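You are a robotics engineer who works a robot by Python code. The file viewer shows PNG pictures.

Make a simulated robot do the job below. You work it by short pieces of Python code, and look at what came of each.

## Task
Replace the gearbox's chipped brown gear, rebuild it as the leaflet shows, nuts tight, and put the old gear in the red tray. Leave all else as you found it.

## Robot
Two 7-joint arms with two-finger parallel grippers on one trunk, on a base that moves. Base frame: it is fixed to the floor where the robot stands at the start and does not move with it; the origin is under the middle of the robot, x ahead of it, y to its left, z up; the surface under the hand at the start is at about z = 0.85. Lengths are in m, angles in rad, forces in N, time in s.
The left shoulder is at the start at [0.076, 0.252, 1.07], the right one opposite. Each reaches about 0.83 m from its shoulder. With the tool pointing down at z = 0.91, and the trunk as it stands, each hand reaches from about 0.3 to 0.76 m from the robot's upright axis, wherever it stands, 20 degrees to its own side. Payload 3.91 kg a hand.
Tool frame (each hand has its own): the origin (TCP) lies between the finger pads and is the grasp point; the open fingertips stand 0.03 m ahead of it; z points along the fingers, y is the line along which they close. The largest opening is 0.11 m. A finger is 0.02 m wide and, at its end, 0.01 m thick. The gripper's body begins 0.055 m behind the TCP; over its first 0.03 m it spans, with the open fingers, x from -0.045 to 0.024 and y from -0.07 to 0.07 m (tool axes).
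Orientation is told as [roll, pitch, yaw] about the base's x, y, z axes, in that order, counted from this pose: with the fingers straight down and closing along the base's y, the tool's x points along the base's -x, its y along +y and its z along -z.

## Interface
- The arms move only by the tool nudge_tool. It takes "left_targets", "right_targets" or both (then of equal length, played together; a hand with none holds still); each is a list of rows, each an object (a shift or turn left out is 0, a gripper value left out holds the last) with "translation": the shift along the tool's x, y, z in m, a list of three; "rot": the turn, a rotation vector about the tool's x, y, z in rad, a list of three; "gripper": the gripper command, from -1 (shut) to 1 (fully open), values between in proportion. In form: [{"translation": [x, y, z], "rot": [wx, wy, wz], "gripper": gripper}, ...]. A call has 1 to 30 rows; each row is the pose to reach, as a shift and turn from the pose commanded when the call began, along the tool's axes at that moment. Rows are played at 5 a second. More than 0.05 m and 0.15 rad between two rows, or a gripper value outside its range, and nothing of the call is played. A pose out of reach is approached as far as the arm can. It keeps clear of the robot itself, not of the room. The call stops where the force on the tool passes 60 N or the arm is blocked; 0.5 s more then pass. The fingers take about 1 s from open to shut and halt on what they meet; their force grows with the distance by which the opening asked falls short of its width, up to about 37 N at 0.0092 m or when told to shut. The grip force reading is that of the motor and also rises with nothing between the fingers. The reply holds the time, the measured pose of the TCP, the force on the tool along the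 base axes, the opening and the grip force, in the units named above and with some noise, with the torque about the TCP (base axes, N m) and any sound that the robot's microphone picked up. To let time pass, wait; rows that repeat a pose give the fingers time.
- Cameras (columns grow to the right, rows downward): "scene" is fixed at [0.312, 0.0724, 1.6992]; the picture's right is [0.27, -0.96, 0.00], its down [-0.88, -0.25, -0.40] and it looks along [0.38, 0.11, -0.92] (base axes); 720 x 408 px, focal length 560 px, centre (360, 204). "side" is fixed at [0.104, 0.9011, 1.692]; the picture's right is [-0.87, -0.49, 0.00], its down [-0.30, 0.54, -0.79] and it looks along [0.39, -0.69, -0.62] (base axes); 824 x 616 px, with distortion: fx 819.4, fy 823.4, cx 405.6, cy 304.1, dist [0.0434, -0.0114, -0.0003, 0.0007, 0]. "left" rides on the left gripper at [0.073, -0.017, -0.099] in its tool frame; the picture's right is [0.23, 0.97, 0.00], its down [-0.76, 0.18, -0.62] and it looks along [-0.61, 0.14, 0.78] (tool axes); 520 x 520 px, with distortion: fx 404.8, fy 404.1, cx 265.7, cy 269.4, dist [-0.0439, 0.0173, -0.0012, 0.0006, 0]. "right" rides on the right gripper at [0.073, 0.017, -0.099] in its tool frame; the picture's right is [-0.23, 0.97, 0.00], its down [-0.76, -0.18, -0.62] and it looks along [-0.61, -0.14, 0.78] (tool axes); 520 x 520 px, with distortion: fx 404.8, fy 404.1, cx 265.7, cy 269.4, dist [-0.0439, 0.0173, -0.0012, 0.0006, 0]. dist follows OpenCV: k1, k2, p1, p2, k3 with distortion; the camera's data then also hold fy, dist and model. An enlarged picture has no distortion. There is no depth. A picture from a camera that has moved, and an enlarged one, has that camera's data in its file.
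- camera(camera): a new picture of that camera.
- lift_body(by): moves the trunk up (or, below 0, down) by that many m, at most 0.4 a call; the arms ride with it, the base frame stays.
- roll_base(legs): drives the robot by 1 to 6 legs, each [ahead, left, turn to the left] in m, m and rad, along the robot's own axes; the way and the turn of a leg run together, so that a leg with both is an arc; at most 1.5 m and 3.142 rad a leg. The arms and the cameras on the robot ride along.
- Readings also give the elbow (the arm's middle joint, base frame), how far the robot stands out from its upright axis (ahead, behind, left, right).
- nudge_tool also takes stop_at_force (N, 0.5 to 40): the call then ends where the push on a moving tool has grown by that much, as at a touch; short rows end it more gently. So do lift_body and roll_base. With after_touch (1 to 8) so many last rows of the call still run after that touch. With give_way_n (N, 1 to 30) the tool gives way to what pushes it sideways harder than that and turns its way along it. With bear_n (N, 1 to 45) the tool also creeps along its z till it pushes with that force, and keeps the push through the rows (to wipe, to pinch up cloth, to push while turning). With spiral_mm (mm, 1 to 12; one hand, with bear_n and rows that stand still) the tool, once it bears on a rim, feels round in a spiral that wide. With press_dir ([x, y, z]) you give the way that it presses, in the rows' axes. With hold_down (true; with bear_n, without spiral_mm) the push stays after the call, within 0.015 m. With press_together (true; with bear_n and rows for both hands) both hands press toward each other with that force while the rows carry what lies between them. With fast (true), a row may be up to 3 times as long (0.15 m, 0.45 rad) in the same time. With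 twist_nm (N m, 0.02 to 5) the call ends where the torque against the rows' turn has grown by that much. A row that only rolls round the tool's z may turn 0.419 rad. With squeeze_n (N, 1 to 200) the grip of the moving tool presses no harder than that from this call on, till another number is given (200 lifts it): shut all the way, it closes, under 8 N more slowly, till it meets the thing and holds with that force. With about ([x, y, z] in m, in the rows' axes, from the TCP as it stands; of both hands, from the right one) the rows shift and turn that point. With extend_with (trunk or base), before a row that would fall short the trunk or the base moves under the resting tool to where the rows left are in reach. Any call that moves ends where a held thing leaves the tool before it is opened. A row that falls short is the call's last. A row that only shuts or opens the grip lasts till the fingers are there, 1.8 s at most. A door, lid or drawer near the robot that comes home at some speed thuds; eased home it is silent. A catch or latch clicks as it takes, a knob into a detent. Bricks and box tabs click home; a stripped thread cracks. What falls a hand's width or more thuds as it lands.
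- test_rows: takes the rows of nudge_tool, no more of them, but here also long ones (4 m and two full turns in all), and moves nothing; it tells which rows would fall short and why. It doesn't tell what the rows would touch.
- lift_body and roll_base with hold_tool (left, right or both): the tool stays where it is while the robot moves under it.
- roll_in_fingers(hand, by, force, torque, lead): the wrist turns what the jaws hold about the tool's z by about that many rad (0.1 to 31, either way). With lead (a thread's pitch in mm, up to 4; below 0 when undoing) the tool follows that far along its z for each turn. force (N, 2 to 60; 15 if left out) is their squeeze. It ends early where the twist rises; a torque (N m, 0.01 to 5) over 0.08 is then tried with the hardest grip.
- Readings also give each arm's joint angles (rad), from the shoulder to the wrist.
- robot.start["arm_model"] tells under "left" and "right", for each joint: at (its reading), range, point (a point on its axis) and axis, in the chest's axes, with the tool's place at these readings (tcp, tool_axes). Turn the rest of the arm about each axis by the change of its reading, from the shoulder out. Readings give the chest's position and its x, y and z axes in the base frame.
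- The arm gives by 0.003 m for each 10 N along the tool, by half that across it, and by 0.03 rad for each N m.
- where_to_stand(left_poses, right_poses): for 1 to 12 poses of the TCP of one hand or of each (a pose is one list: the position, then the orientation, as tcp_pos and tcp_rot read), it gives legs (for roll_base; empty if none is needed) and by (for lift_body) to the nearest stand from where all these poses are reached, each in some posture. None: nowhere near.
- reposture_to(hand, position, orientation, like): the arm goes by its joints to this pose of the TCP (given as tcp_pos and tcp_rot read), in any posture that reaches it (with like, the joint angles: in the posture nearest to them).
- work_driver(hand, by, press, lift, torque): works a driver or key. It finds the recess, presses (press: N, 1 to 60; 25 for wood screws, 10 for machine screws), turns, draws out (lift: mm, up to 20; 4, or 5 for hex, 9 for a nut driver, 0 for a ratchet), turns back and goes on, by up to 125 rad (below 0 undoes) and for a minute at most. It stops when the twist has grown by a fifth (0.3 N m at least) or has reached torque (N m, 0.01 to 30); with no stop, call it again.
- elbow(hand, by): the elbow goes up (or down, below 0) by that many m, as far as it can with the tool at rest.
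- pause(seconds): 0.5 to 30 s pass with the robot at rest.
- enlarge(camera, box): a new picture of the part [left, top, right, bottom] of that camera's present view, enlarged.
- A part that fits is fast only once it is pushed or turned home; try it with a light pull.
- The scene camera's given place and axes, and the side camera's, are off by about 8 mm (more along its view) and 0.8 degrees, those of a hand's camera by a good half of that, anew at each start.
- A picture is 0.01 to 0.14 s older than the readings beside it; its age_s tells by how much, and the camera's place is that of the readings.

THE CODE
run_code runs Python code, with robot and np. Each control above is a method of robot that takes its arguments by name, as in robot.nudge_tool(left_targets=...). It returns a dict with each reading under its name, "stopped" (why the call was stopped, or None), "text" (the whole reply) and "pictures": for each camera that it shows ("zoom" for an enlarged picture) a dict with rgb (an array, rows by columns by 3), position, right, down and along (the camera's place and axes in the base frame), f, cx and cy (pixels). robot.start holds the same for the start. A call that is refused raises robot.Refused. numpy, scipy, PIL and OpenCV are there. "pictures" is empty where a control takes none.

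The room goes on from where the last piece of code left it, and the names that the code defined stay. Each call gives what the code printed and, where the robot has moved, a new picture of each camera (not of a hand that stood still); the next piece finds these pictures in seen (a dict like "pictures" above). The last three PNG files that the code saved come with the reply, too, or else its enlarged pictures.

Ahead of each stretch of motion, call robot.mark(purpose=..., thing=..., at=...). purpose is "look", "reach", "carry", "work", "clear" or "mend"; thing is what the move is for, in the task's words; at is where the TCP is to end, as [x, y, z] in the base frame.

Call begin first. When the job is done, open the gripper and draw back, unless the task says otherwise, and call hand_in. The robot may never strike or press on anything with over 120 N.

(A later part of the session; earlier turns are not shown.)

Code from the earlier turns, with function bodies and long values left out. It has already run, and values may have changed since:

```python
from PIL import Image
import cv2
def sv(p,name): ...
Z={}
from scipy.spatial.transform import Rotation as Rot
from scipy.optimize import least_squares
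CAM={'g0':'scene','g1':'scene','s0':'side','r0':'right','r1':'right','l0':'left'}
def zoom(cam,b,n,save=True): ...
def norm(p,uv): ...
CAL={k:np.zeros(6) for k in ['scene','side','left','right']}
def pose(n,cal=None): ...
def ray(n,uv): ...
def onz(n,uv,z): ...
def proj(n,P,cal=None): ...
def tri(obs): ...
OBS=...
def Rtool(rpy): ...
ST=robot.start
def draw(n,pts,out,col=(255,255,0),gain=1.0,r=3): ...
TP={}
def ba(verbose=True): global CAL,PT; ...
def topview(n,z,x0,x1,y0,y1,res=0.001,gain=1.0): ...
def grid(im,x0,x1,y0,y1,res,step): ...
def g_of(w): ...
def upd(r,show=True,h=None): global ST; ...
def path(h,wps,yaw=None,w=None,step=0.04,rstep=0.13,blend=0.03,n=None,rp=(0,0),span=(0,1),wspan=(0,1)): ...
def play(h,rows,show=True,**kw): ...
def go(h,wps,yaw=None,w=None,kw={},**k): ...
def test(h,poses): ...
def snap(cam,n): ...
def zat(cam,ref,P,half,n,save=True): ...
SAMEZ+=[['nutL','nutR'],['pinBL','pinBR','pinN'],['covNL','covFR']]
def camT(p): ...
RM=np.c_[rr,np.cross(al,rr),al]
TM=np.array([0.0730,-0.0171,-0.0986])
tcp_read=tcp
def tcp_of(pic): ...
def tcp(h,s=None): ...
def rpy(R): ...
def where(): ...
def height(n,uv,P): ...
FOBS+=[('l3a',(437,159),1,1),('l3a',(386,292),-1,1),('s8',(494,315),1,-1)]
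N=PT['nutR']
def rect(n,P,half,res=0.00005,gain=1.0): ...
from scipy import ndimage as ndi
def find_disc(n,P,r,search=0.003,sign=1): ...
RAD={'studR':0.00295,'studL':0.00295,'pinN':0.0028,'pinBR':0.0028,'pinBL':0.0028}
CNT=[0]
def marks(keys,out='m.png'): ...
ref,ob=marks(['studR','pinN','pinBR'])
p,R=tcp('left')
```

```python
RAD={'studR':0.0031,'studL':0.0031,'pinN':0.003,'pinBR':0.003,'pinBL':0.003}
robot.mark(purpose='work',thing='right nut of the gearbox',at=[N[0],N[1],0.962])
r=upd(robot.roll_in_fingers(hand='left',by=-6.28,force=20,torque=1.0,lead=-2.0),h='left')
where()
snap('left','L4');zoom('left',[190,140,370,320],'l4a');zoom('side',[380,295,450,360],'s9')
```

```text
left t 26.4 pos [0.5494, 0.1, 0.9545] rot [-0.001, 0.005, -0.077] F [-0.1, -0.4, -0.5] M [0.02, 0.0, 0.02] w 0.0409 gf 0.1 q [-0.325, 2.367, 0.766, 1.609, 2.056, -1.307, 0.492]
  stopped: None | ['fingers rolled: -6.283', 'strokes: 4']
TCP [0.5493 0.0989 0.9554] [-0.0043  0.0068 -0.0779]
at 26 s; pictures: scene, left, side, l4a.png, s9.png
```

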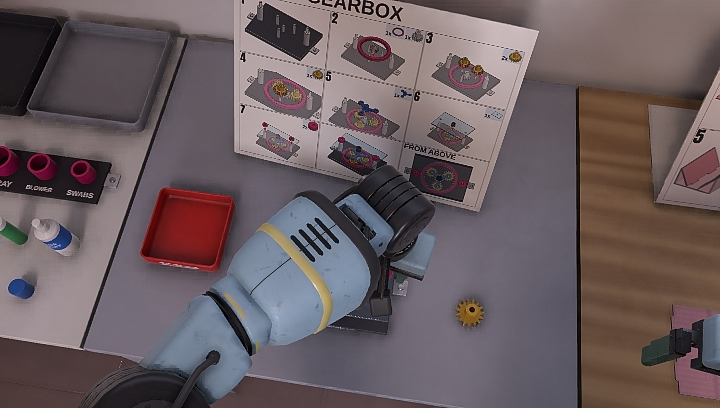

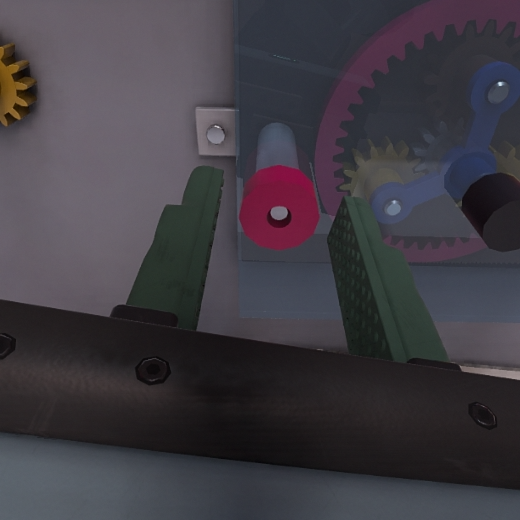

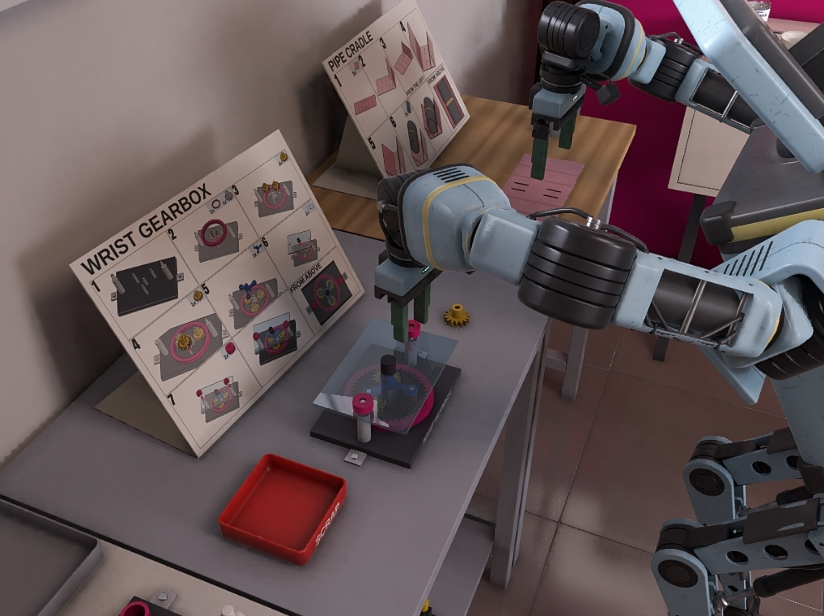

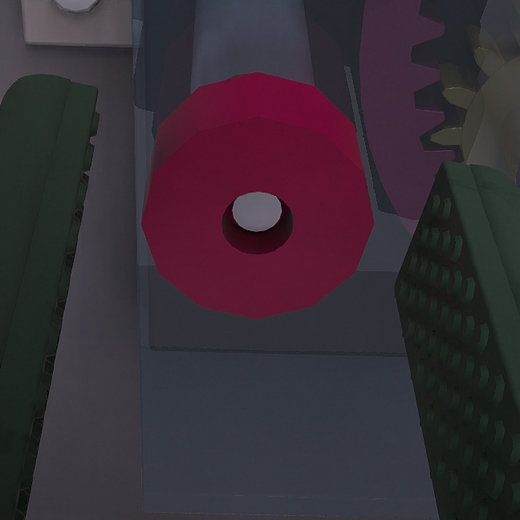

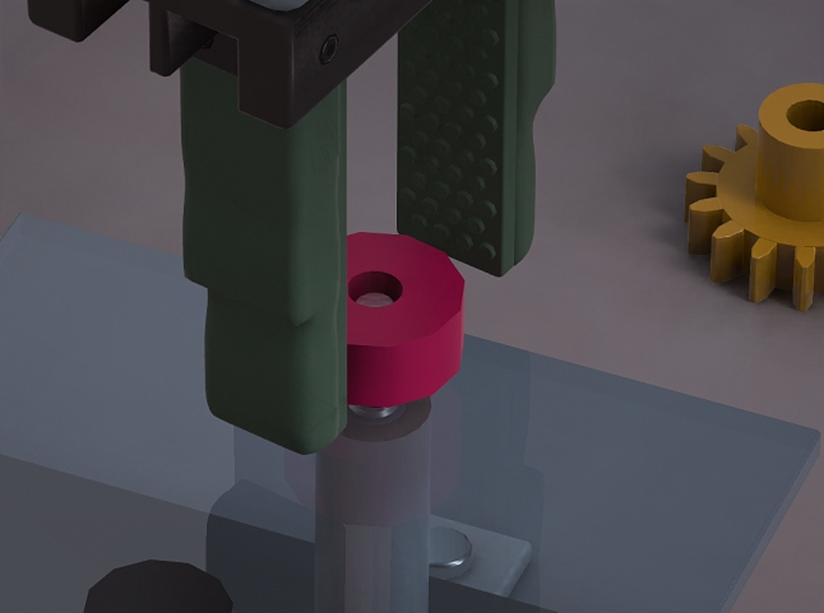

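```python
a=Z['s8']['rgb'][265:365,348:450].astype(np.uint8); b=Z['s9']['rgb'][245:385,343:455].astype(np.uint8)
m=cv2.matchTemplate(b,a,cv2.TM_SQDIFF); i,j=np.unravel_index(m.argmin(),m.shape); print(i-20,j-5,height('s8',(376,295+i-20),N)-height('s8',(376,295),N))
robot.mark(purpose='work',thing='right nut of the gearbox',at=[N[0],N[1],0.962])
r=upd(robot.roll_in_fingers(hand='left',by=-31,force=20,torque=1.0,lead=-1.25),h='left')
where()
snap('left','L5');zoom('left',[190,140,370,320],'l5a');zoom('side',[380,295,450,360],'s10')
```

```text
-2 0 0.00039822205782680253
left t 74.6 pos [0.5492, 0.0991, 0.9629] rot [-0.003, 0.01, 2.2] F [-0.1, -0.1, -0.5] M [0.0, -0.01, -0.02] w 0.0251 gf 17.9 q [-0.187, 2.48, 0.531, 1.618, 2.231, -1.169, 2.679]
  stopped: it has come off its thread and is still held | ['fingers rolled: -21.118', 'strokes: 8', 'stopped: it has come off its thread and is still held']
TCP [0.5484 0.0991 0.9625] [-0.0011  0.0125  2.2009]
at 75 s; pictures: scene, left, side, l5a.png, s10.png
```

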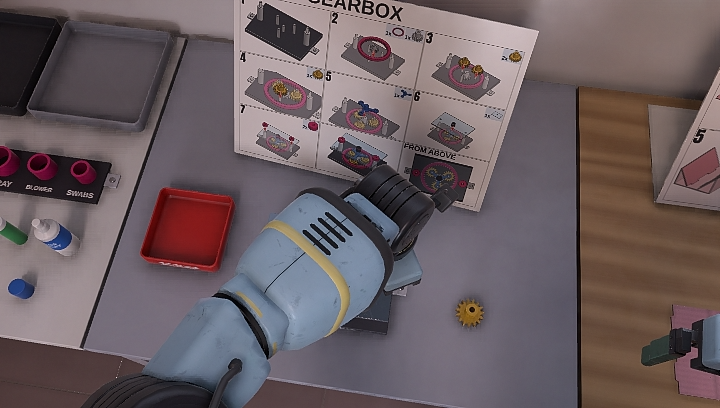

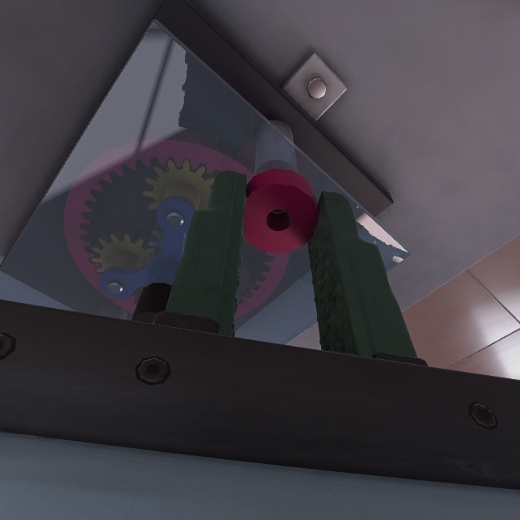

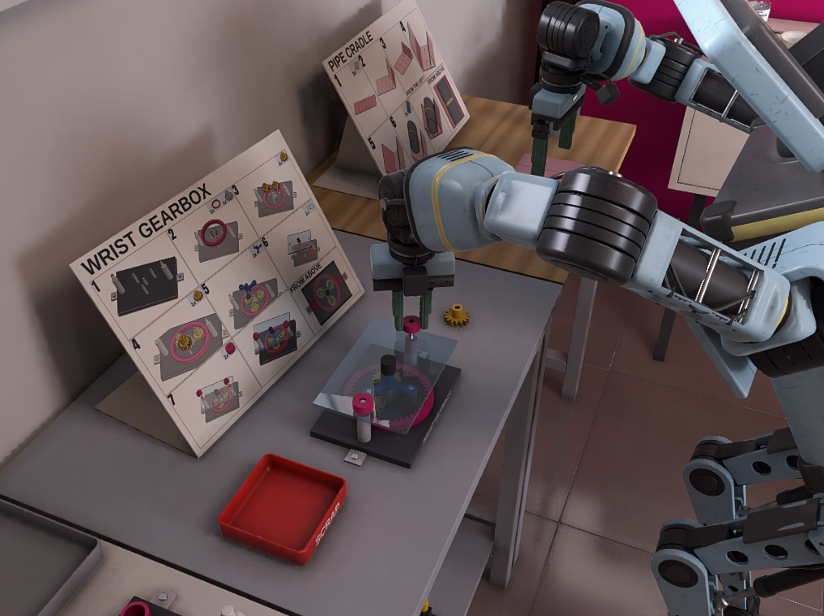

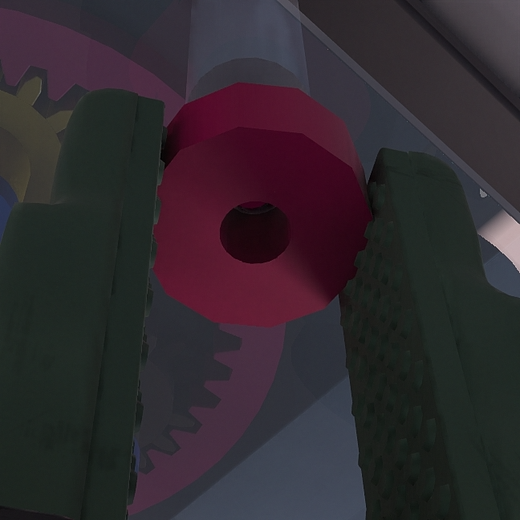

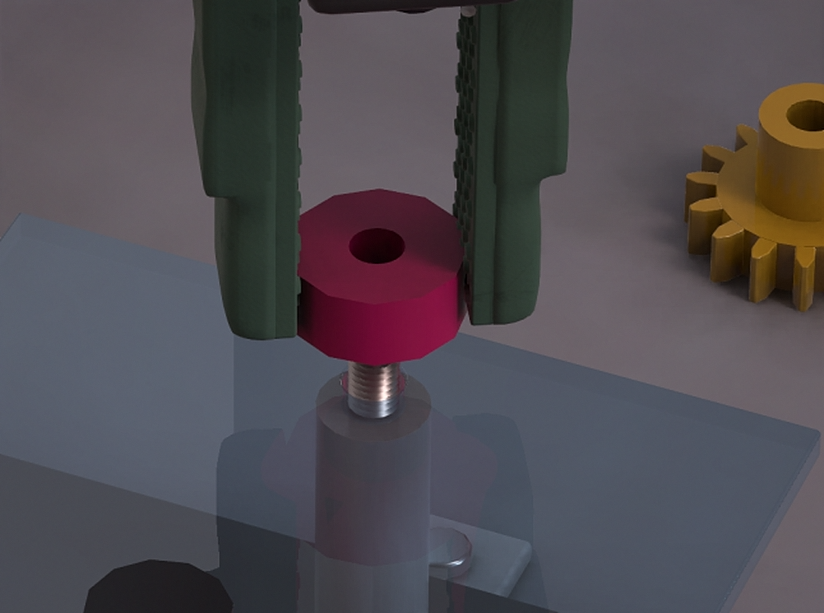

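```python
RAD['tabR']=0.0045
ref,ob=marks(['pinBR','pinBL','tabR'])
for k in ('pinBR','pinBL'): OBS[k]+=[ob[k]]
ba(False); print(CAL['left'],PT['nutR'],PT['nutL'],PT['pinN'],PT['covNL'])
NR=np.array([0.428,0.112])
robot.mark(purpose='carry',thing='right nut',at=[*NR,0.883])
p,_=tcp('left')
go('left',[[p[0],p[1],1.0],[*NR,0.995],[*NR,0.893]],yaw=1.2,blend=0.025,span=(0.08,0.9))
where()
go('left',[[*NR,0.878]],n=5,kw=dict(stop_at_force=2.5))
where()
zoom('side',[430,330,520,410],'a')
```

```text
pinBR off mm [ 1.65 -1.1 ] score 0.24
pinBL off mm [ 0.3 -2. ] score 0.25
tabR off mm [ 0.9 -0.4] score 0.55
[-0.0029  0.0003  0.0021 -0.0033 -0.0135  0.003 ] [0.5485 0.0998 0.9308] [0.5291 0.2628 0.9308] [0.5056 0.1772 0.8938] [0.4596 0.2705 0.9135]
left t 77.4 pos [0.4293, 0.112, 0.8949] rot [0.002, 0.001, 1.203] F [0.1, 0.5, -0.7] M [-0.03, 0.04, 0.03] w 0.025 gf 36.1 q [-0.124, 2.112, 0.532, 2.122, 1.827, -1.18, 2.014]
  stopped: None | ["left joints allow a turn about the tool's z of: [5.061, -1.222]"]
TCP [0.4285 0.1109 0.8949] [0.0013 0.0031 1.202 ]
left t 78.7 pos [0.4277, 0.1129, 0.8878] rot [0.004, 0.001, 1.203] F [0.2, -0.8, 0.1] M [0.0, -0.02, 0.0] w 0.025 gf 35.6 q [-0.134, 2.11, 0.522, 2.124, 1.813, -1.166, 2.018]
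  stopped: stopped in row 4 (left hand): the force on the tool changed by as much as was asked; the commanded pose now lies on the row's line, as far along as the tool got | ["left joints allow a turn about the tool's z of: [5.061, -1.222]", "stopped in row 4 (left hand): the force on the tool changed by as much as was asked; the commanded pose now lies on the row's line, as far along as the tool got"]
TCP [0.4285 0.1125 0.8863] [0.0026 0.0035 1.2042]
at 79 s; pictures: scene, left, side, m.png, a.png
```

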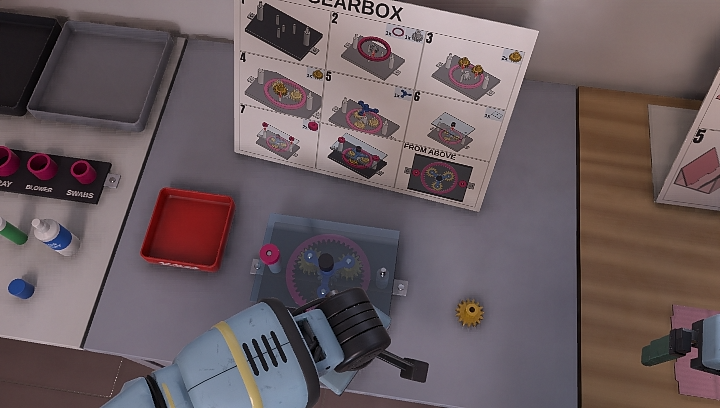

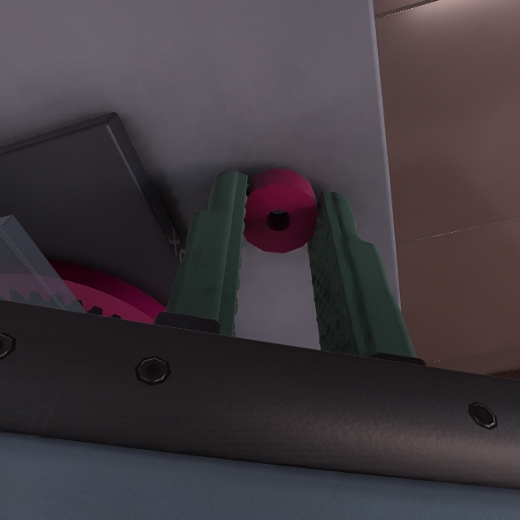

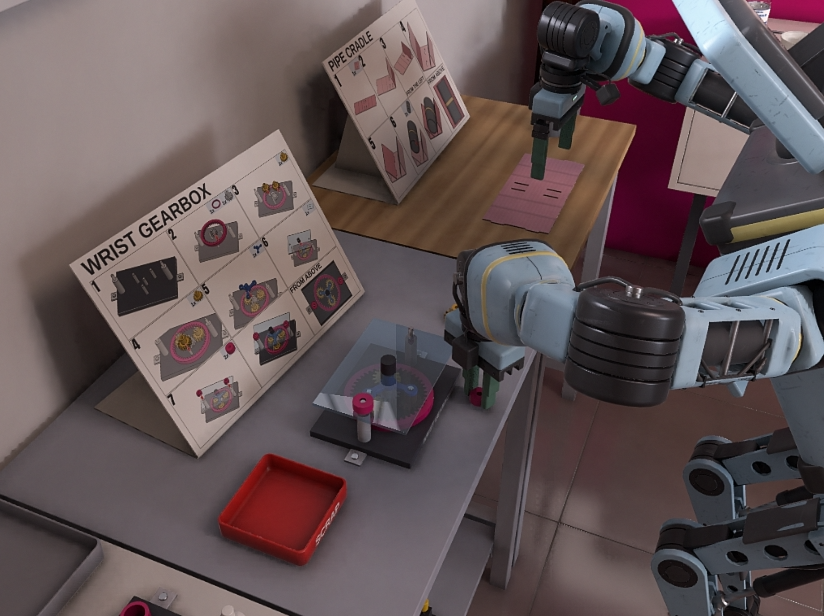

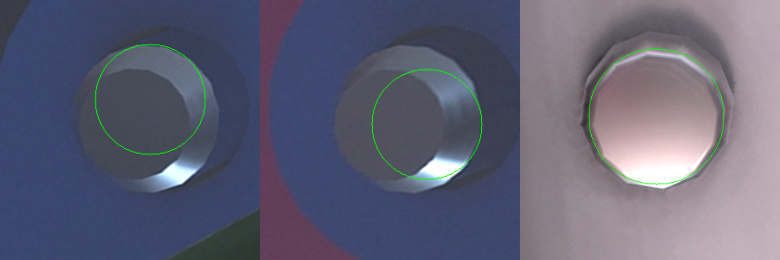

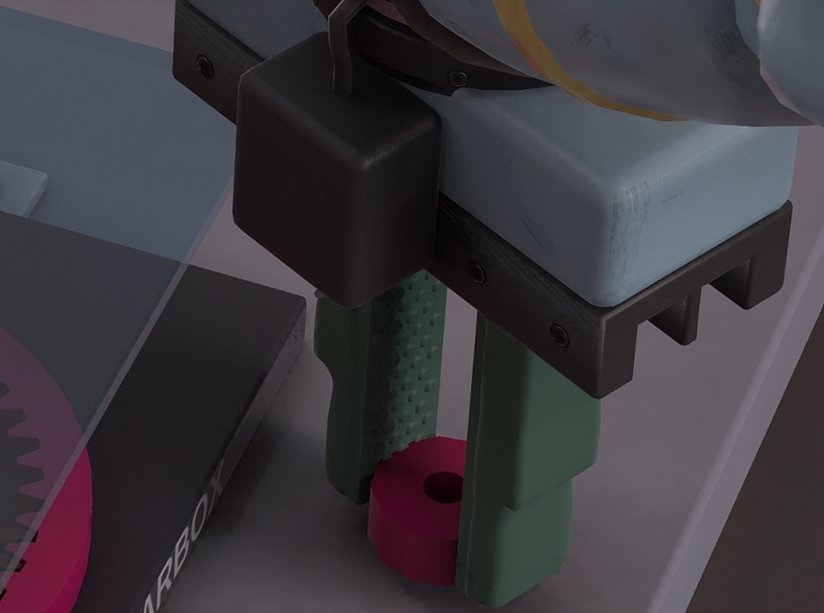

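```python
for k,(dx,dy) in {'pinBR':(0.32-1.65,-0.22+1.1),'pinBL':(0.27-0.3,2.0)}.items():
    n,uv=OBS[k][-1]; Q=onz(n,uv,PT[k][2])+np.array([dx,dy,0])/1000; OBS[k][-1]=(n,tuple(proj(n,Q)[0]))
ba(False); print(CAL['left'],PT['nutR'],PT['nutL'],PT['pinN'],PT['covNL'])
go('left',[[*NR,0.879]],n=4,kw=dict(stop_at_force=4))
where()
zoom('side',[430,330,520,410],'a')
```

```text
[-0.0028  0.0003  0.0015 -0.0037 -0.0126  0.0035] [0.5481 0.0999 0.9314] [0.5288 0.2631 0.9314] [0.5052 0.1773 0.8945] [0.4592 0.2708 0.9141]
left t 79.8 pos [0.4276, 0.1128, 0.8878] rot [0.004, 0.001, 1.203] F [1.2, 0.2, 0.7] M [-0.03, 0.0, -0.01] w 0.025 gf 36.1 q [-0.133, 2.11, 0.52, 2.126, 1.813, -1.164, 2.018]
  stopped: stopped in row 3 (left hand): the force on the tool changed by as much as was asked; the commanded pose now lies on the row's line, as far along as the tool got | ["left joints allow a turn about the tool's z of: [5.061, -1.222]", "stopped in row 3 (left hand): the force on the tool changed by as much as was asked; the commanded pose now lies on the row's line, as far along as the tool got"]
TCP [0.4285 0.1125 0.8863] [0.0022 0.0036 1.204 ]
at 80 s; pictures: scene, side, a.png
```

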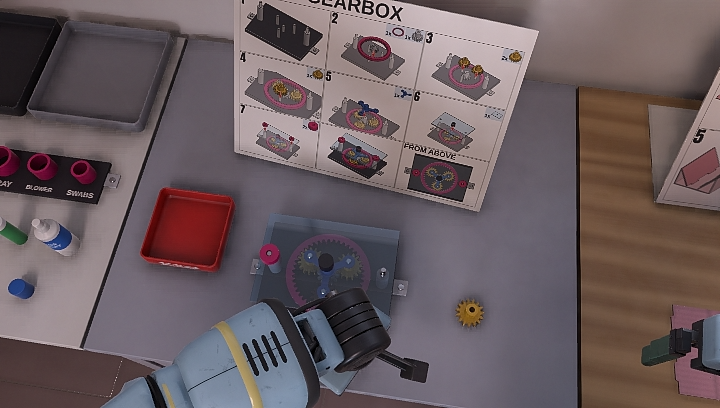

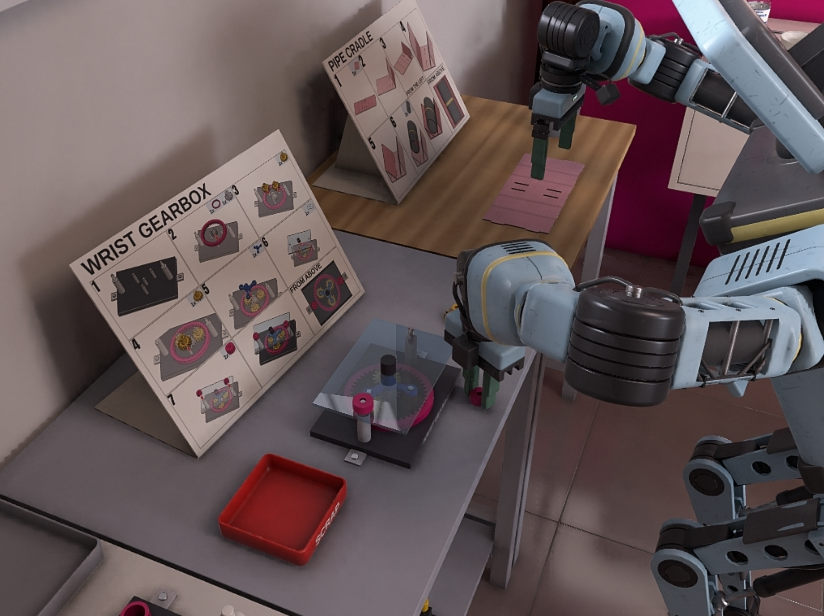

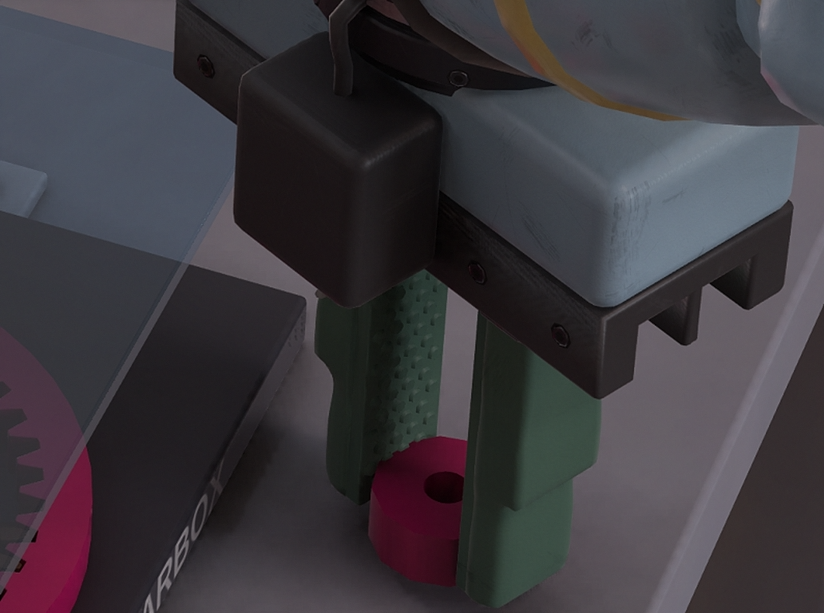

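```python
Z['s11']=Z['a'];CAM['s11']='side'
zoom('left',[190,140,370,320],'l6a')
print(tri([('s11',(446,487)),('l6a',(255,233))]),tri([('s10',(377,245.5)),('l5a',(255,233))]))
PUT={'nutR':tcp('left')}
N=PT['nutL']
robot.mark(purpose='clear',thing='right nut',at=[*NR,0.99])
play('left',[{'gripper':g_of(0.044)}])
robot.mark(purpose='reach',thing='left nut of the gearbox',at=[N[0],N[1],0.951])
go('left',[[*NR,0.995],[N[0],N[1],0.995],[N[0],N[1],0.97]],yaw=-0.035,blend=0.025,span=(0.12,0.9))
where()
ref,ob=marks(['studL'])
p,R=tcp('left'); print('stud rel. to TCP',onz(*ob['studL'],PT['studL'][2])-p)
```

```text
(array([0.4282, 0.1124, 0.8653]), [0.00041695626303549606, 0.00041695626303545785]) (array([0.5482, 0.0992, 0.9409]), [0.00011317165153279049, 0.00011317165153280684])
left t 80.3 pos [0.4275, 0.1128, 0.8877] rot [0.004, 0.001, 1.203] F [0.9, 1.0, 0.1] M [0.03, 0.0, -0.01] w 0.0441 gf 0.1 q [-0.133, 2.11, 0.52, 2.126, 1.813, -1.164, 2.019]
  stopped: None | ["left joints allow a turn about the tool's z of: [5.061, -1.222]"]
left t 83.8 pos [0.5293, 0.2633, 0.9712] rot [0.003, -0.006, -0.037] F [-0.3, 0.6, 0.0] M [0.0, 0.02, 0.0] w 0.0441 gf 0.1 q [-0.222, 2.103, 0.686, 1.438, 1.958, -1.459, 0.168]
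  stopped: None | ["left joints allow a turn about the tool's z of: [3.142, -3.142]"]
TCP [0.5295 0.2641 0.9731] [ 0.003  -0.004  -0.0395]
studL off mm [1.5  0.05] score 0.87
stud rel. to TCP [ 0.0008 -0.0011 -0.0436]
at 84 s; pictures: scene, left, side, l6a.png, m.png
```

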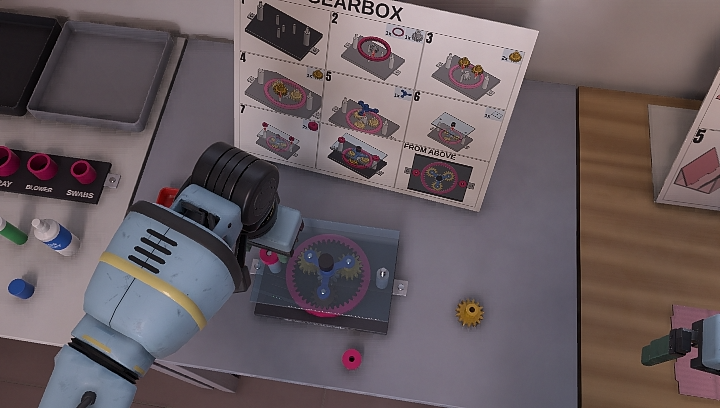

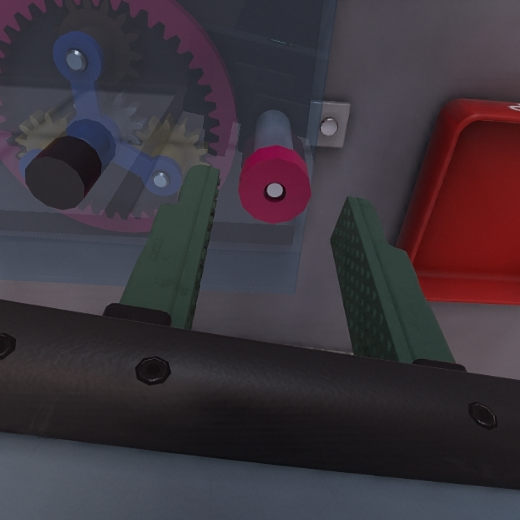

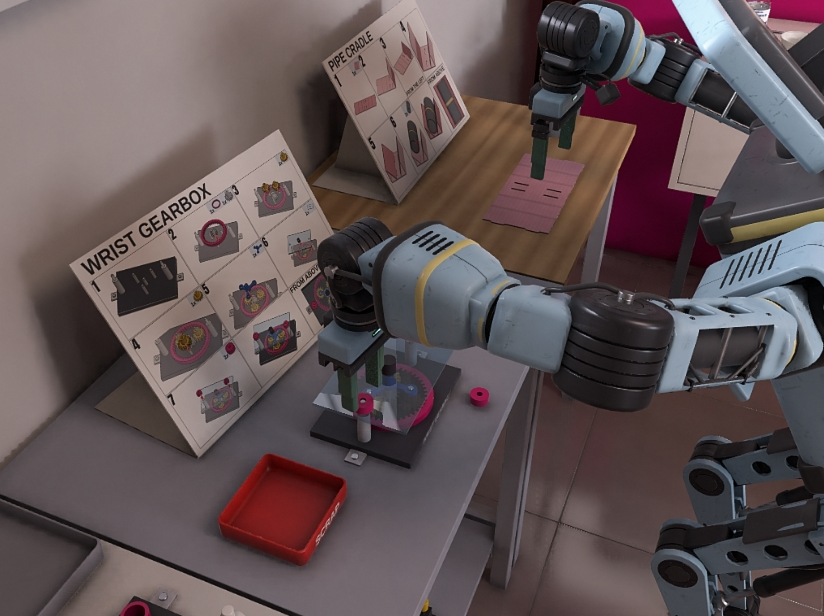

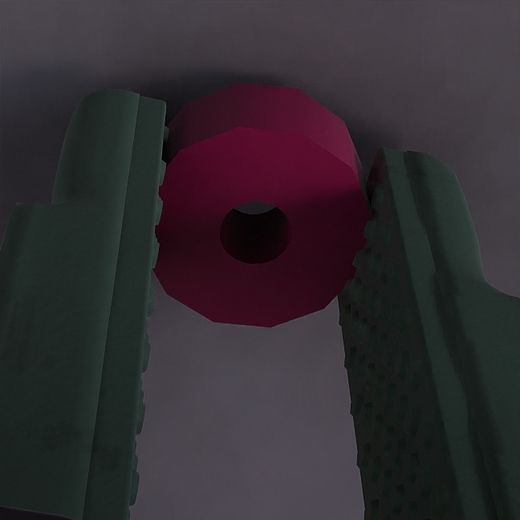

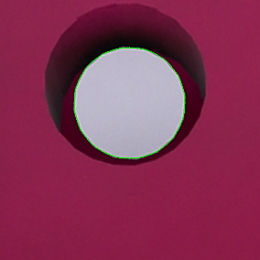

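```python
def gkey(n): return (CAM[n],)+tuple(np.round(Z[n]['position'],4))
DP={}
def pose(n,cal=None,dp=None):
    p=Z[n]; c=(cal or CAL)[CAM[n]]
    if '_R' not in p: p['_R']=camT(p)[1]
    R=p['_R']; o=np.array(p['position']); d=(DP if dp is None else dp).get(gkey(n))
    if d is not None:
        t=o-R@RM.T@TM; Q=Rot.from_rotvec(d[3:]).as_matrix(); o=t+d[:3]+Q@(o-t); R=Q@R
    return o+R@c[:3], R@Rot.from_rotvec(c[3:]).as_matrix()
def tcp_fix(n):
    p,R=tcp_of(Z[n]); d=DP.get(gkey(n),np.zeros(6)); return p+d[:3],Rot.from_rotvec(d[3:]).as_matrix()@R
SP=np.array([.0007]*3+[.0018]*3)
def ba(verbose=True):
    global CAL,PT,DP,FG
    names=list(OBS); cams=list(CAL)
    pics=sorted({n for k in names for n,_ in OBS[k]}|{f[0] for f in FOBS})
    gs=sorted({gkey(n) for n in pics if CAM[n]=='left'}); rep={}
    for n in pics: rep.setdefault(gkey(n),n)
    gk={n:gkey(n) for n in pics}
    O=[(k,n,norm(Z[n],uv)[0]) for k in names for n,uv in OBS[k]]; F=[(n,norm(Z[n],uv)[0],sx,sy) for n,uv,sx,sy in FOBS]
    x0=np.r_[np.concatenate([CAL[c] for c in cams]),0,0,0,np.concatenate([PT.get(k,None) if k in PT else tri(OBS[k])[0] for k in names]),np.concatenate([DP.get(g,np.zeros(6)) for g in gs])]
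    b=27+3*len(names)
    tpg={n:min(gs,key=lambda g:np.linalg.norm(tcp_of(Z[rep[g]])[0]-TP[n][0])) for n,*_ in F if CAM[n]!='right'}
    def un(x): return {c:x[6*i:6*i+6] for i,c in enumerate(cams)},x[24:27],{k:x[27+3*i:30+3*i] for i,k in enumerate(names)},{g:x[b+6*i:b+6*i+6] for i,g in enumerate(gs)}
    def res(x,lab=None):
        cal,fg,P,dp=un(x); r=[]; po={g:pose(n,cal,dp) for g,n in rep.items()}
        for c in cams: r+=list(cal[c]/([.006,.006,.012,.01,.01,.01] if c in('scene','side') else [.003,.003,.006,.006,.006,.006]))
        r+=list(fg/.0007)
        for g in gs: r+=list(dp[g]/SP)
        for n,xy,sx,sy in F:
            p,R,w=TP[n]; v=R@[sx*(.01+fg[0]),sy*(w/2+fg[1]),.03+fg[2]]
            if n in tpg: d=dp[tpg[n]]; v=v+np.cross(d[3:],v)+d[:3]
            o,Rc=po[gk[n]]; q=(p+v-o)@Rc; e=(q[:2]/q[2]-xy)*q[2]/0.0003; r+=list(e)
            if lab is not None: lab.append(('finger',n,e))
        for k,n,xy in O:
            o,Rc=po[gk[n]]; q=(P[k]-o)@Rc; e=(q[:2]/q[2]-xy)/np.hypot((0.7 if k[:3] in('pin','stu','nut') else 1.5)/Z[n]['f'],0.0001); r+=list(e)
            if lab is not None: lab.append((k,n,e))
        for g in SAMEZ: r+=[(P[k][2]-P[g[0]][2])/0.0001 for k in g[1:]]
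        c=(P['pinN']+P['pinBL']+P['pinBR'])/3; r+=list((c-(P['studL']+P['studR'])/2)[:2]/0.0001)
        return np.array(r)
    s=least_squares(res,x0,x_scale=0.001,loss='soft_l1',f_scale=2,max_nfev=15)
    CAL,FG,PT,DP=un(s.x); sd=np.sqrt(np.diag(np.linalg.inv(s.jac.T@s.jac)))
    print('left cal',CAL['left'],sd[12:18],'fg',FG,'cost',s.cost)
    if verbose:
        for i,k in enumerate(names): print(k,PT[k],sd[27+3*i:30+3*i])
        for g in gs: print(rep[g],DP[g])
    lab=[];res(s.x,lab)
    for l in lab:
        if np.abs(l[2]).max()>2.5: print('  big',l)
print(ob)
OBS['studL']+=[ob['studL']]
OBS['nutRtab']=[('s11',(446,487)),('l6a',(255,233))]; OBS['nutRup']=[('s10',(377,245.5)),('l5a',(255,233))]
zoom('left',[30,40,200,210],'l7a');zoom('left',[230,80,380,230],'l7b');zoom('side',[325,365,405,425],'s12')
```

```text
{'studL': ('M3studL', (np.float64(257.0333985588168), np.float64(279.8661395717728)))}
at 84 s; pictures: l7a.png, l7b.png, s12.png
```

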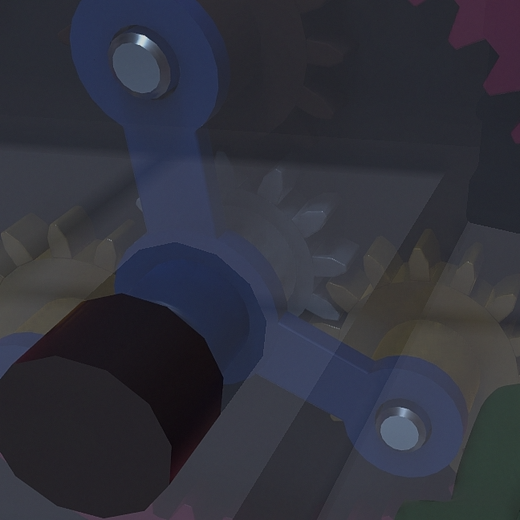

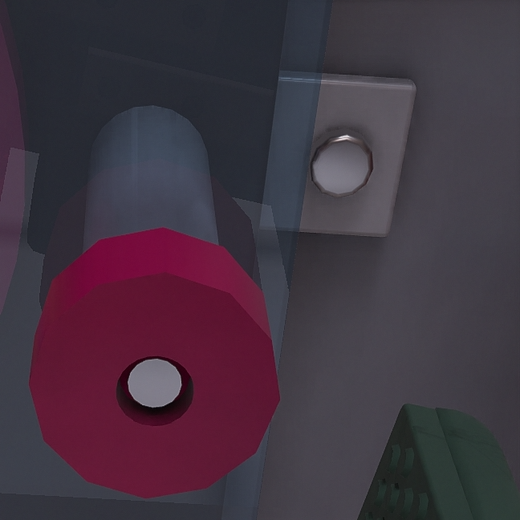

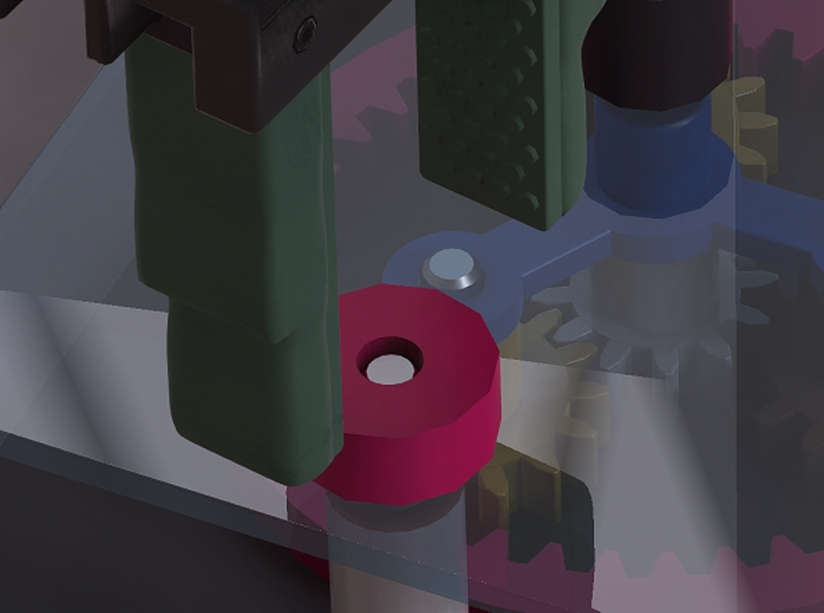

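```python
import time
TP['s12']=TP['l7b']=tcp('left')+(0.0441,)
FOBS+=[('s12',(419,176),-1,-1),('s12',(545,231),1,-1),('l7b',(403,404),1,1)]
OBS['pinN']+=[('l7a',(136,67))];OBS['pinBL']+=[('l7a',(399,432.5)),('s12',(452,264))];OBS['knob']+=[('l7a',(82,437))]
OBS['nutL']+=[('l7b',(155,391)),('s12',(390,360))];OBS['studL']+=[('s12',(390.5,369.5))];OBS['tabL']+=[('l7b',(341,168))]
t=time.time();ba();print(time.time()-t)
print(tcp_fix('l7b')[0])
```

```text
left cal [-0.0032  0.001   0.0011  0.0007 -0.0099  0.0019] [0.0003 0.0005 0.0007 0.0019 0.0017 0.0015] fg [-0.0002  0.0009  0.    ] cost 46.64743289878808
tabR [0.5514 0.0701 0.8566] [0.0005 0.0004 0.001 ]
tabL [0.5251 0.2926 0.8566] [0.0005 0.0005 0.001 ]
studR [0.5482 0.1    0.9302] [0.0003 0.0003 0.0008]
studL [0.5287 0.2628 0.9302] [0.0004 0.0004 0.0008]
pinBL [0.5517 0.2124 0.8954] [0.0004 0.0004 0.0009]
covNL [0.459  0.2706 0.9146] [0.0005 0.0005 0.0009]
covFL [0.594  0.2864 0.9146] [0.0006 0.0006 0.0009]
baseNL [0.4522 0.2716 0.8615] [0.0005 0.0006 0.001 ]
spare [ 0.5405 -0.0385  0.8758] [0.0005 0.0004 0.001 ]
tabLc1 [0.5116 0.3005 0.8529] [0.0005 0.0006 0.001 ]
tabRc1 [0.5408 0.0588 0.8529] [0.0005 0.0004 0.001 ]
tabRc2 [0.5646 0.0616 0.8529] [0.0006 0.0004 0.001 ]
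baseFL [0.6002 0.289  0.8615] [0.0007 0.0006 0.001 ]
baseNR [0.4764 0.0739 0.8615] [0.0006 0.0006 0.001 ]
covNR [0.483  0.0754 0.9147] [0.0005 0.0006 0.0009]
nutR [0.5481 0.1    0.9321] [0.0003 0.0003 0.0008]
nutL [0.5287 0.2629 0.932 ] [0.0004 0.0004 0.0008]
pinBR [0.5587 0.1545 0.8954] [0.0003 0.0003 0.0009]
pinN [0.5049 0.1773 0.8954] [0.0004 0.0003 0.0009]
knob [0.5383 0.1815 0.9348] [0.0004 0.0004 0.0009]
covFR [0.6172 0.0922 0.9147] [0.0006 0.0006 0.0009]
nutRtab [0.4278 0.1119 0.866 ] [0.0005 0.0006 0.001 ]
nutRup [0.5481 0.0996 0.9419] [0.0004 0.0003 0.0008]
L1 [ 0.0009 -0.     -0.0001  0.0002 -0.0019 -0.0025]
fleft0 [ 0.0002 -0.0001  0.0001 -0.0002  0.0001  0.0016]
l6a [-0.0007 -0.0001 -0.0001 -0.      0.0001 -0.    ]
M3studL [-0.0008 -0.     -0.0009  0.0006  0.0006  0.0002]
l3a [ 0.0003  0.0003  0.0003 -0.0014  0.0006  0.0012]
l2a [ 0.0002  0.      0.0006  0.0005  0.0003 -0.0004]
M2pinBL [-0.0005  0.0005  0.0003 -0.     -0.0001 -0.0005]
1.7269604206085205
[0.5288 0.2641 0.9723]
at 84 s; pictures: none, as the robot has not moved
```

```python
def tcp(h,s=None):
    if h=='left' and s is None:
        snap('left','now')
        if gkey('now') in DP: return tcp_fix('now')
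        p,R=tcp_of(Z['now']); p2,R2=tcp_read('left')
        return 0.6*p+0.4*p2, R@Rot.from_rotvec(0.3*Rot.from_matrix(R.T@R2).as_rotvec()).as_matrix()
    return tcp_read(h,s)
def fix(ob):
    g=gkey(next(iter(ob.values()))[0])
    def res(d):
        r=list(d/SP)
        for k,(n,uv) in ob.items():
            o,Rc=pose(n,None,{g:d}); q=(PT[k]-o)@Rc; r+=list((q[:2]/q[2]-norm(Z[n],uv)[0])/0.0008)
        return np.array(r)
    s=least_squares(res,np.zeros(6),x_scale=0.001,loss='soft_l1'); DP[g]=s.x; print('fix',s.x,'res',s.fun[6:])
N=PT['nutL']
robot.mark(purpose='reach',thing='left nut of the gearbox',at=[N[0],N[1],0.952])
go('left',[[N[0],N[1],0.952]],yaw=-0.035,w=0.036,n=4)
p,R=where()
ref,ob=marks(['studL','pinN','pinBL'])
print('stud rel. to TCP',onz(*ob['studL'],PT['studL'][2])-tcp_of(Z[ref])[0])
```

```text
left t 85.1 pos [0.5283, 0.2627, 0.9508] rot [0.002, 0.004, -0.039] F [0.2, 0.3, 0.5] M [0.01, 0.01, 0.0] w 0.0371 gf 0.0 q [-0.255, 2.1, 0.675, 1.452, 1.951, -1.422, 0.175]
  stopped: None | ["left joints allow a turn about the tool's z of: [3.142, -3.142]"]
TCP [0.5279 0.263  0.9517] [ 0.0017  0.0049 -0.0392]
studL off mm [-0.35  0.5 ] score 0.77
pinN off mm [-0.3  0.3] score 0.62
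pinBL off mm [-0.3  0.4] score 0.69
stud rel. to TCP [ 0.0007  0.0001 -0.0221]
at 85 s; pictures: scene, left, side, m.png
```

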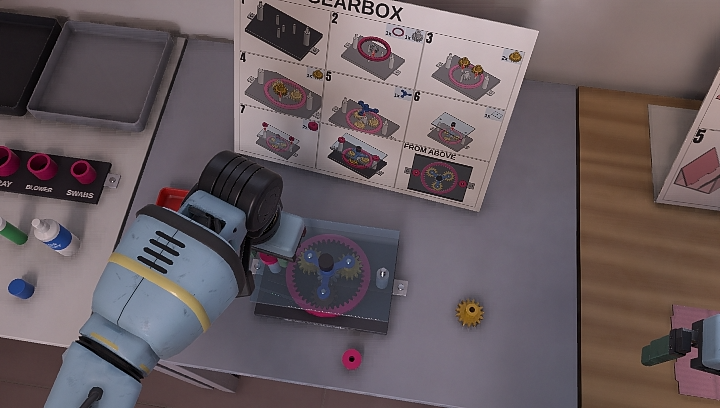

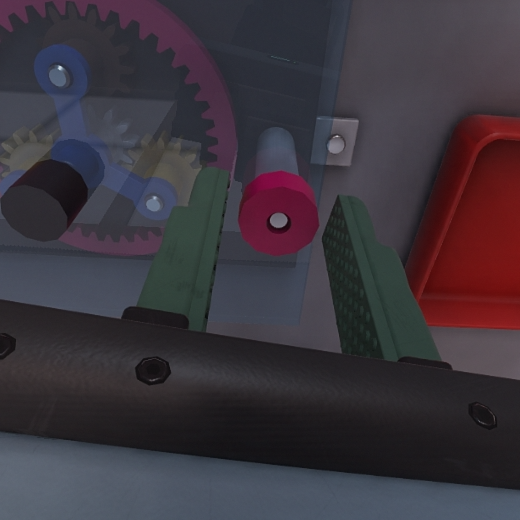

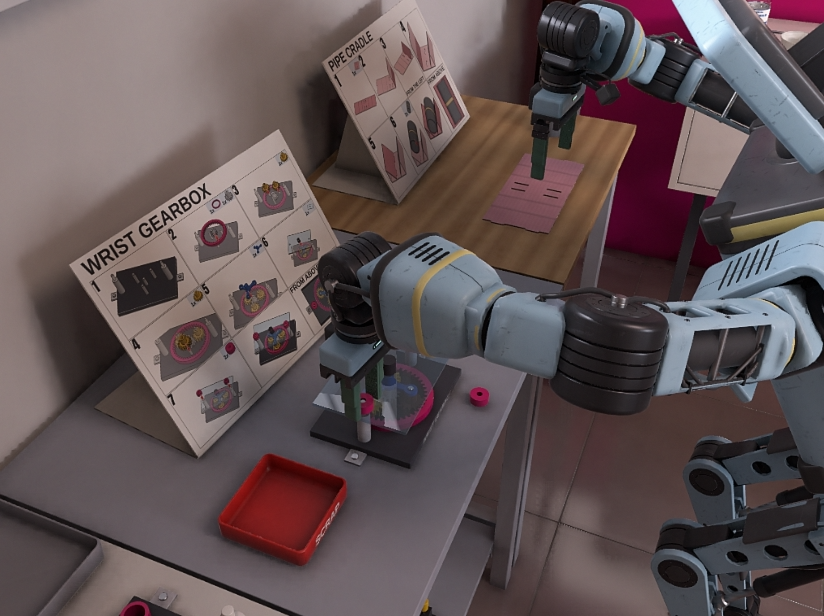

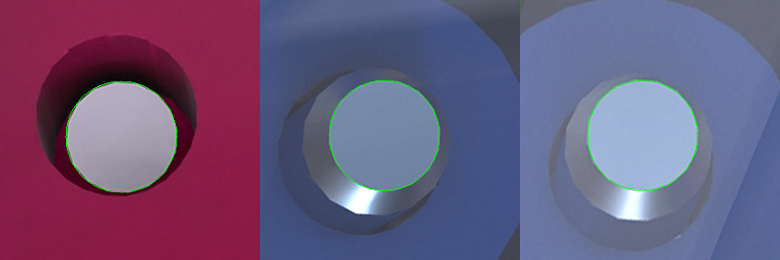

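```python
for k in ob: OBS[k]+=[ob[k]]
robot.mark(purpose='work',thing='left nut of the gearbox',at=[N[0],N[1],0.962])
r=upd(robot.roll_in_fingers(hand='left',by=-31,force=20,torque=1.0,lead=-1.5),h='left')
where()
zoom('left',[190,140,370,320],'l8a');zoom('side',[325,365,405,425],'s13')
```

```text
left t 147.5 pos [0.5302, 0.2632, 0.9637] rot [0.0, 0.007, 2.771] F [0.4, 0.8, -0.5] M [0.04, -0.02, 0.0] w 0.0267 gf 17.1 q [-0.07, 2.288, 0.288, 1.445, 2.227, -1.241, 2.866]
  stopped: it has come off its thread and is still held | ['fingers rolled: -27.925', 'strokes: 10', 'stopped: it has come off its thread and is still held']
TCP [0.53   0.2629 0.9636] [-0.0003  0.0072  2.771 ]
at 148 s; pictures: scene, left, side, l8a.png, s13.png
```

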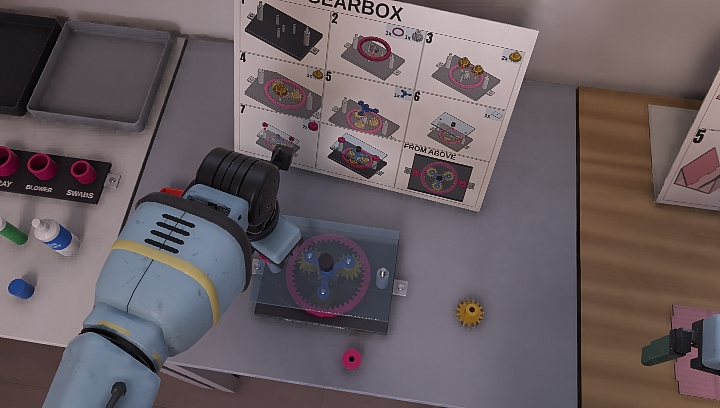

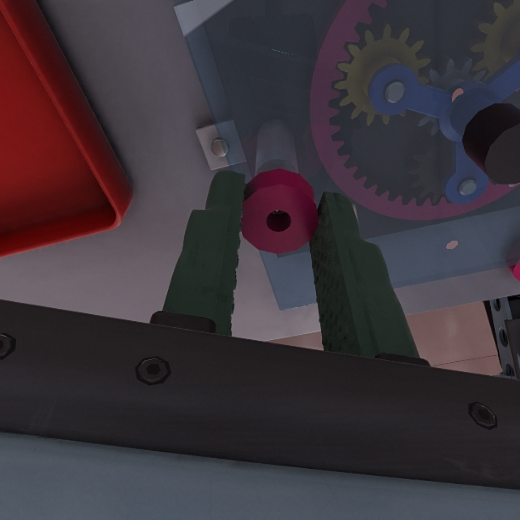

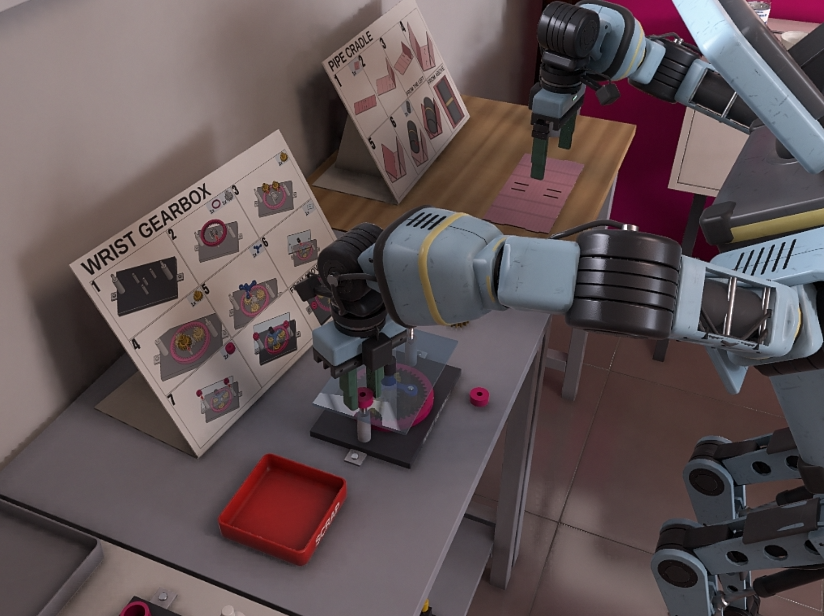

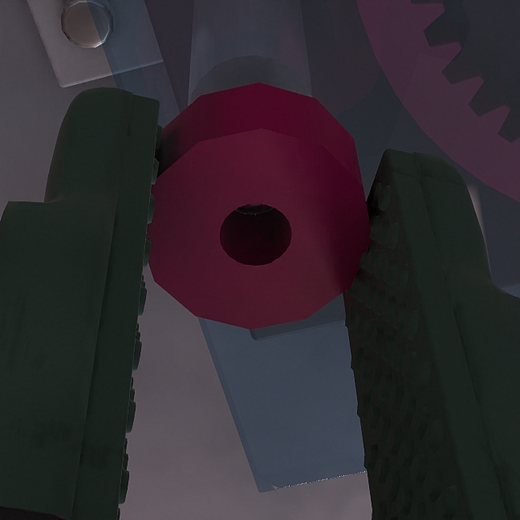

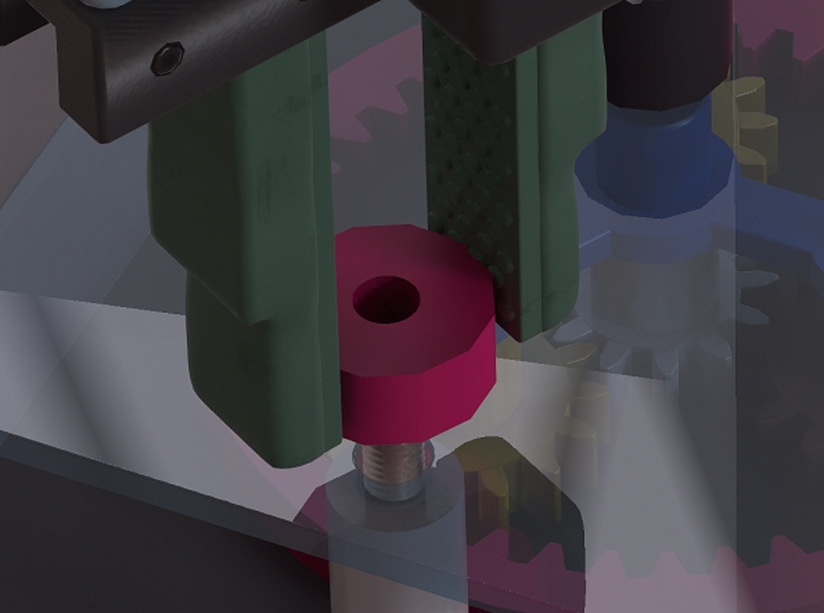

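```python
ref8,ob8=marks(['pinBL','pinN'],'m8.png')
GY=np.arctan2(*(PT['studL']-PT['studR'])[[1,0]])-np.pi/2; print('gearbox yaw',GY)
print([round(np.degrees(np.arctan2(*(onz('l7a',u,PT['knob'][2])-PT['knob'])[[1,0]]))%30,1) for u in [(150,405),(169,446),(167,487),(146,512),(105,518)]])
NL=np.array([0.414,0.215])
robot.mark(purpose='carry',thing='left nut',at=[*NL,0.887])
p,_=tcp('left')
go('left',[[p[0],p[1],1.0],[*NL,0.995],[*NL,0.895]],yaw=1.3,blend=0.025,span=(0.08,0.9))
go('left',[[*NL,0.881]],n=4,kw=dict(stop_at_force=3))
PUT['nutL']=where()
```

```text
pinBL off mm [2.15 0.2 ] score 0.29
pinN off mm [0.75 0.1 ] score 0.35
gearbox yaw 0.11887610025171114
[np.float64(4.8), np.float64(4.7), np.float64(2.2), np.float64(5.4), np.float64(6.7)]
left t 151.4 pos [0.4138, 0.2157, 0.8936] rot [0.003, 0.003, 1.301] F [-0.9, -0.7, 0.0] M [-0.03, 0.0, -0.01] w 0.0262 gf 36.2 q [0.215, 1.904, 0.185, 2.026, 1.787, -1.283, 1.813]
  stopped: None | ["left joints allow a turn about the tool's z of: [4.712, -1.222]"]
left t 152.8 pos [0.4146, 0.2142, 0.8875] rot [0.0, 0.001, 1.304] F [0.1, 0.0, 0.0] M [-0.01, 0.0, 0.01] w 0.0262 gf 35.0 q [0.19, 1.908, 0.188, 2.03, 1.778, -1.262, 1.82]
  stopped: stopped in row 4 (left hand): the force on the tool changed by as much as was asked; the commanded pose now lies on the row's line, as far along as the tool got | ["left joints allow a turn about the tool's z of: [4.712, -1.222]", "stopped in row 4 (left hand): the force on the tool changed by as much as was asked; the commanded pose now lies on the row's line, as far along as the tool got"]
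TCP [0.4134 0.214  0.8878] [0.0014 0.0028 1.3033]
at 153 s; pictures: scene, left, side, m8.png
```

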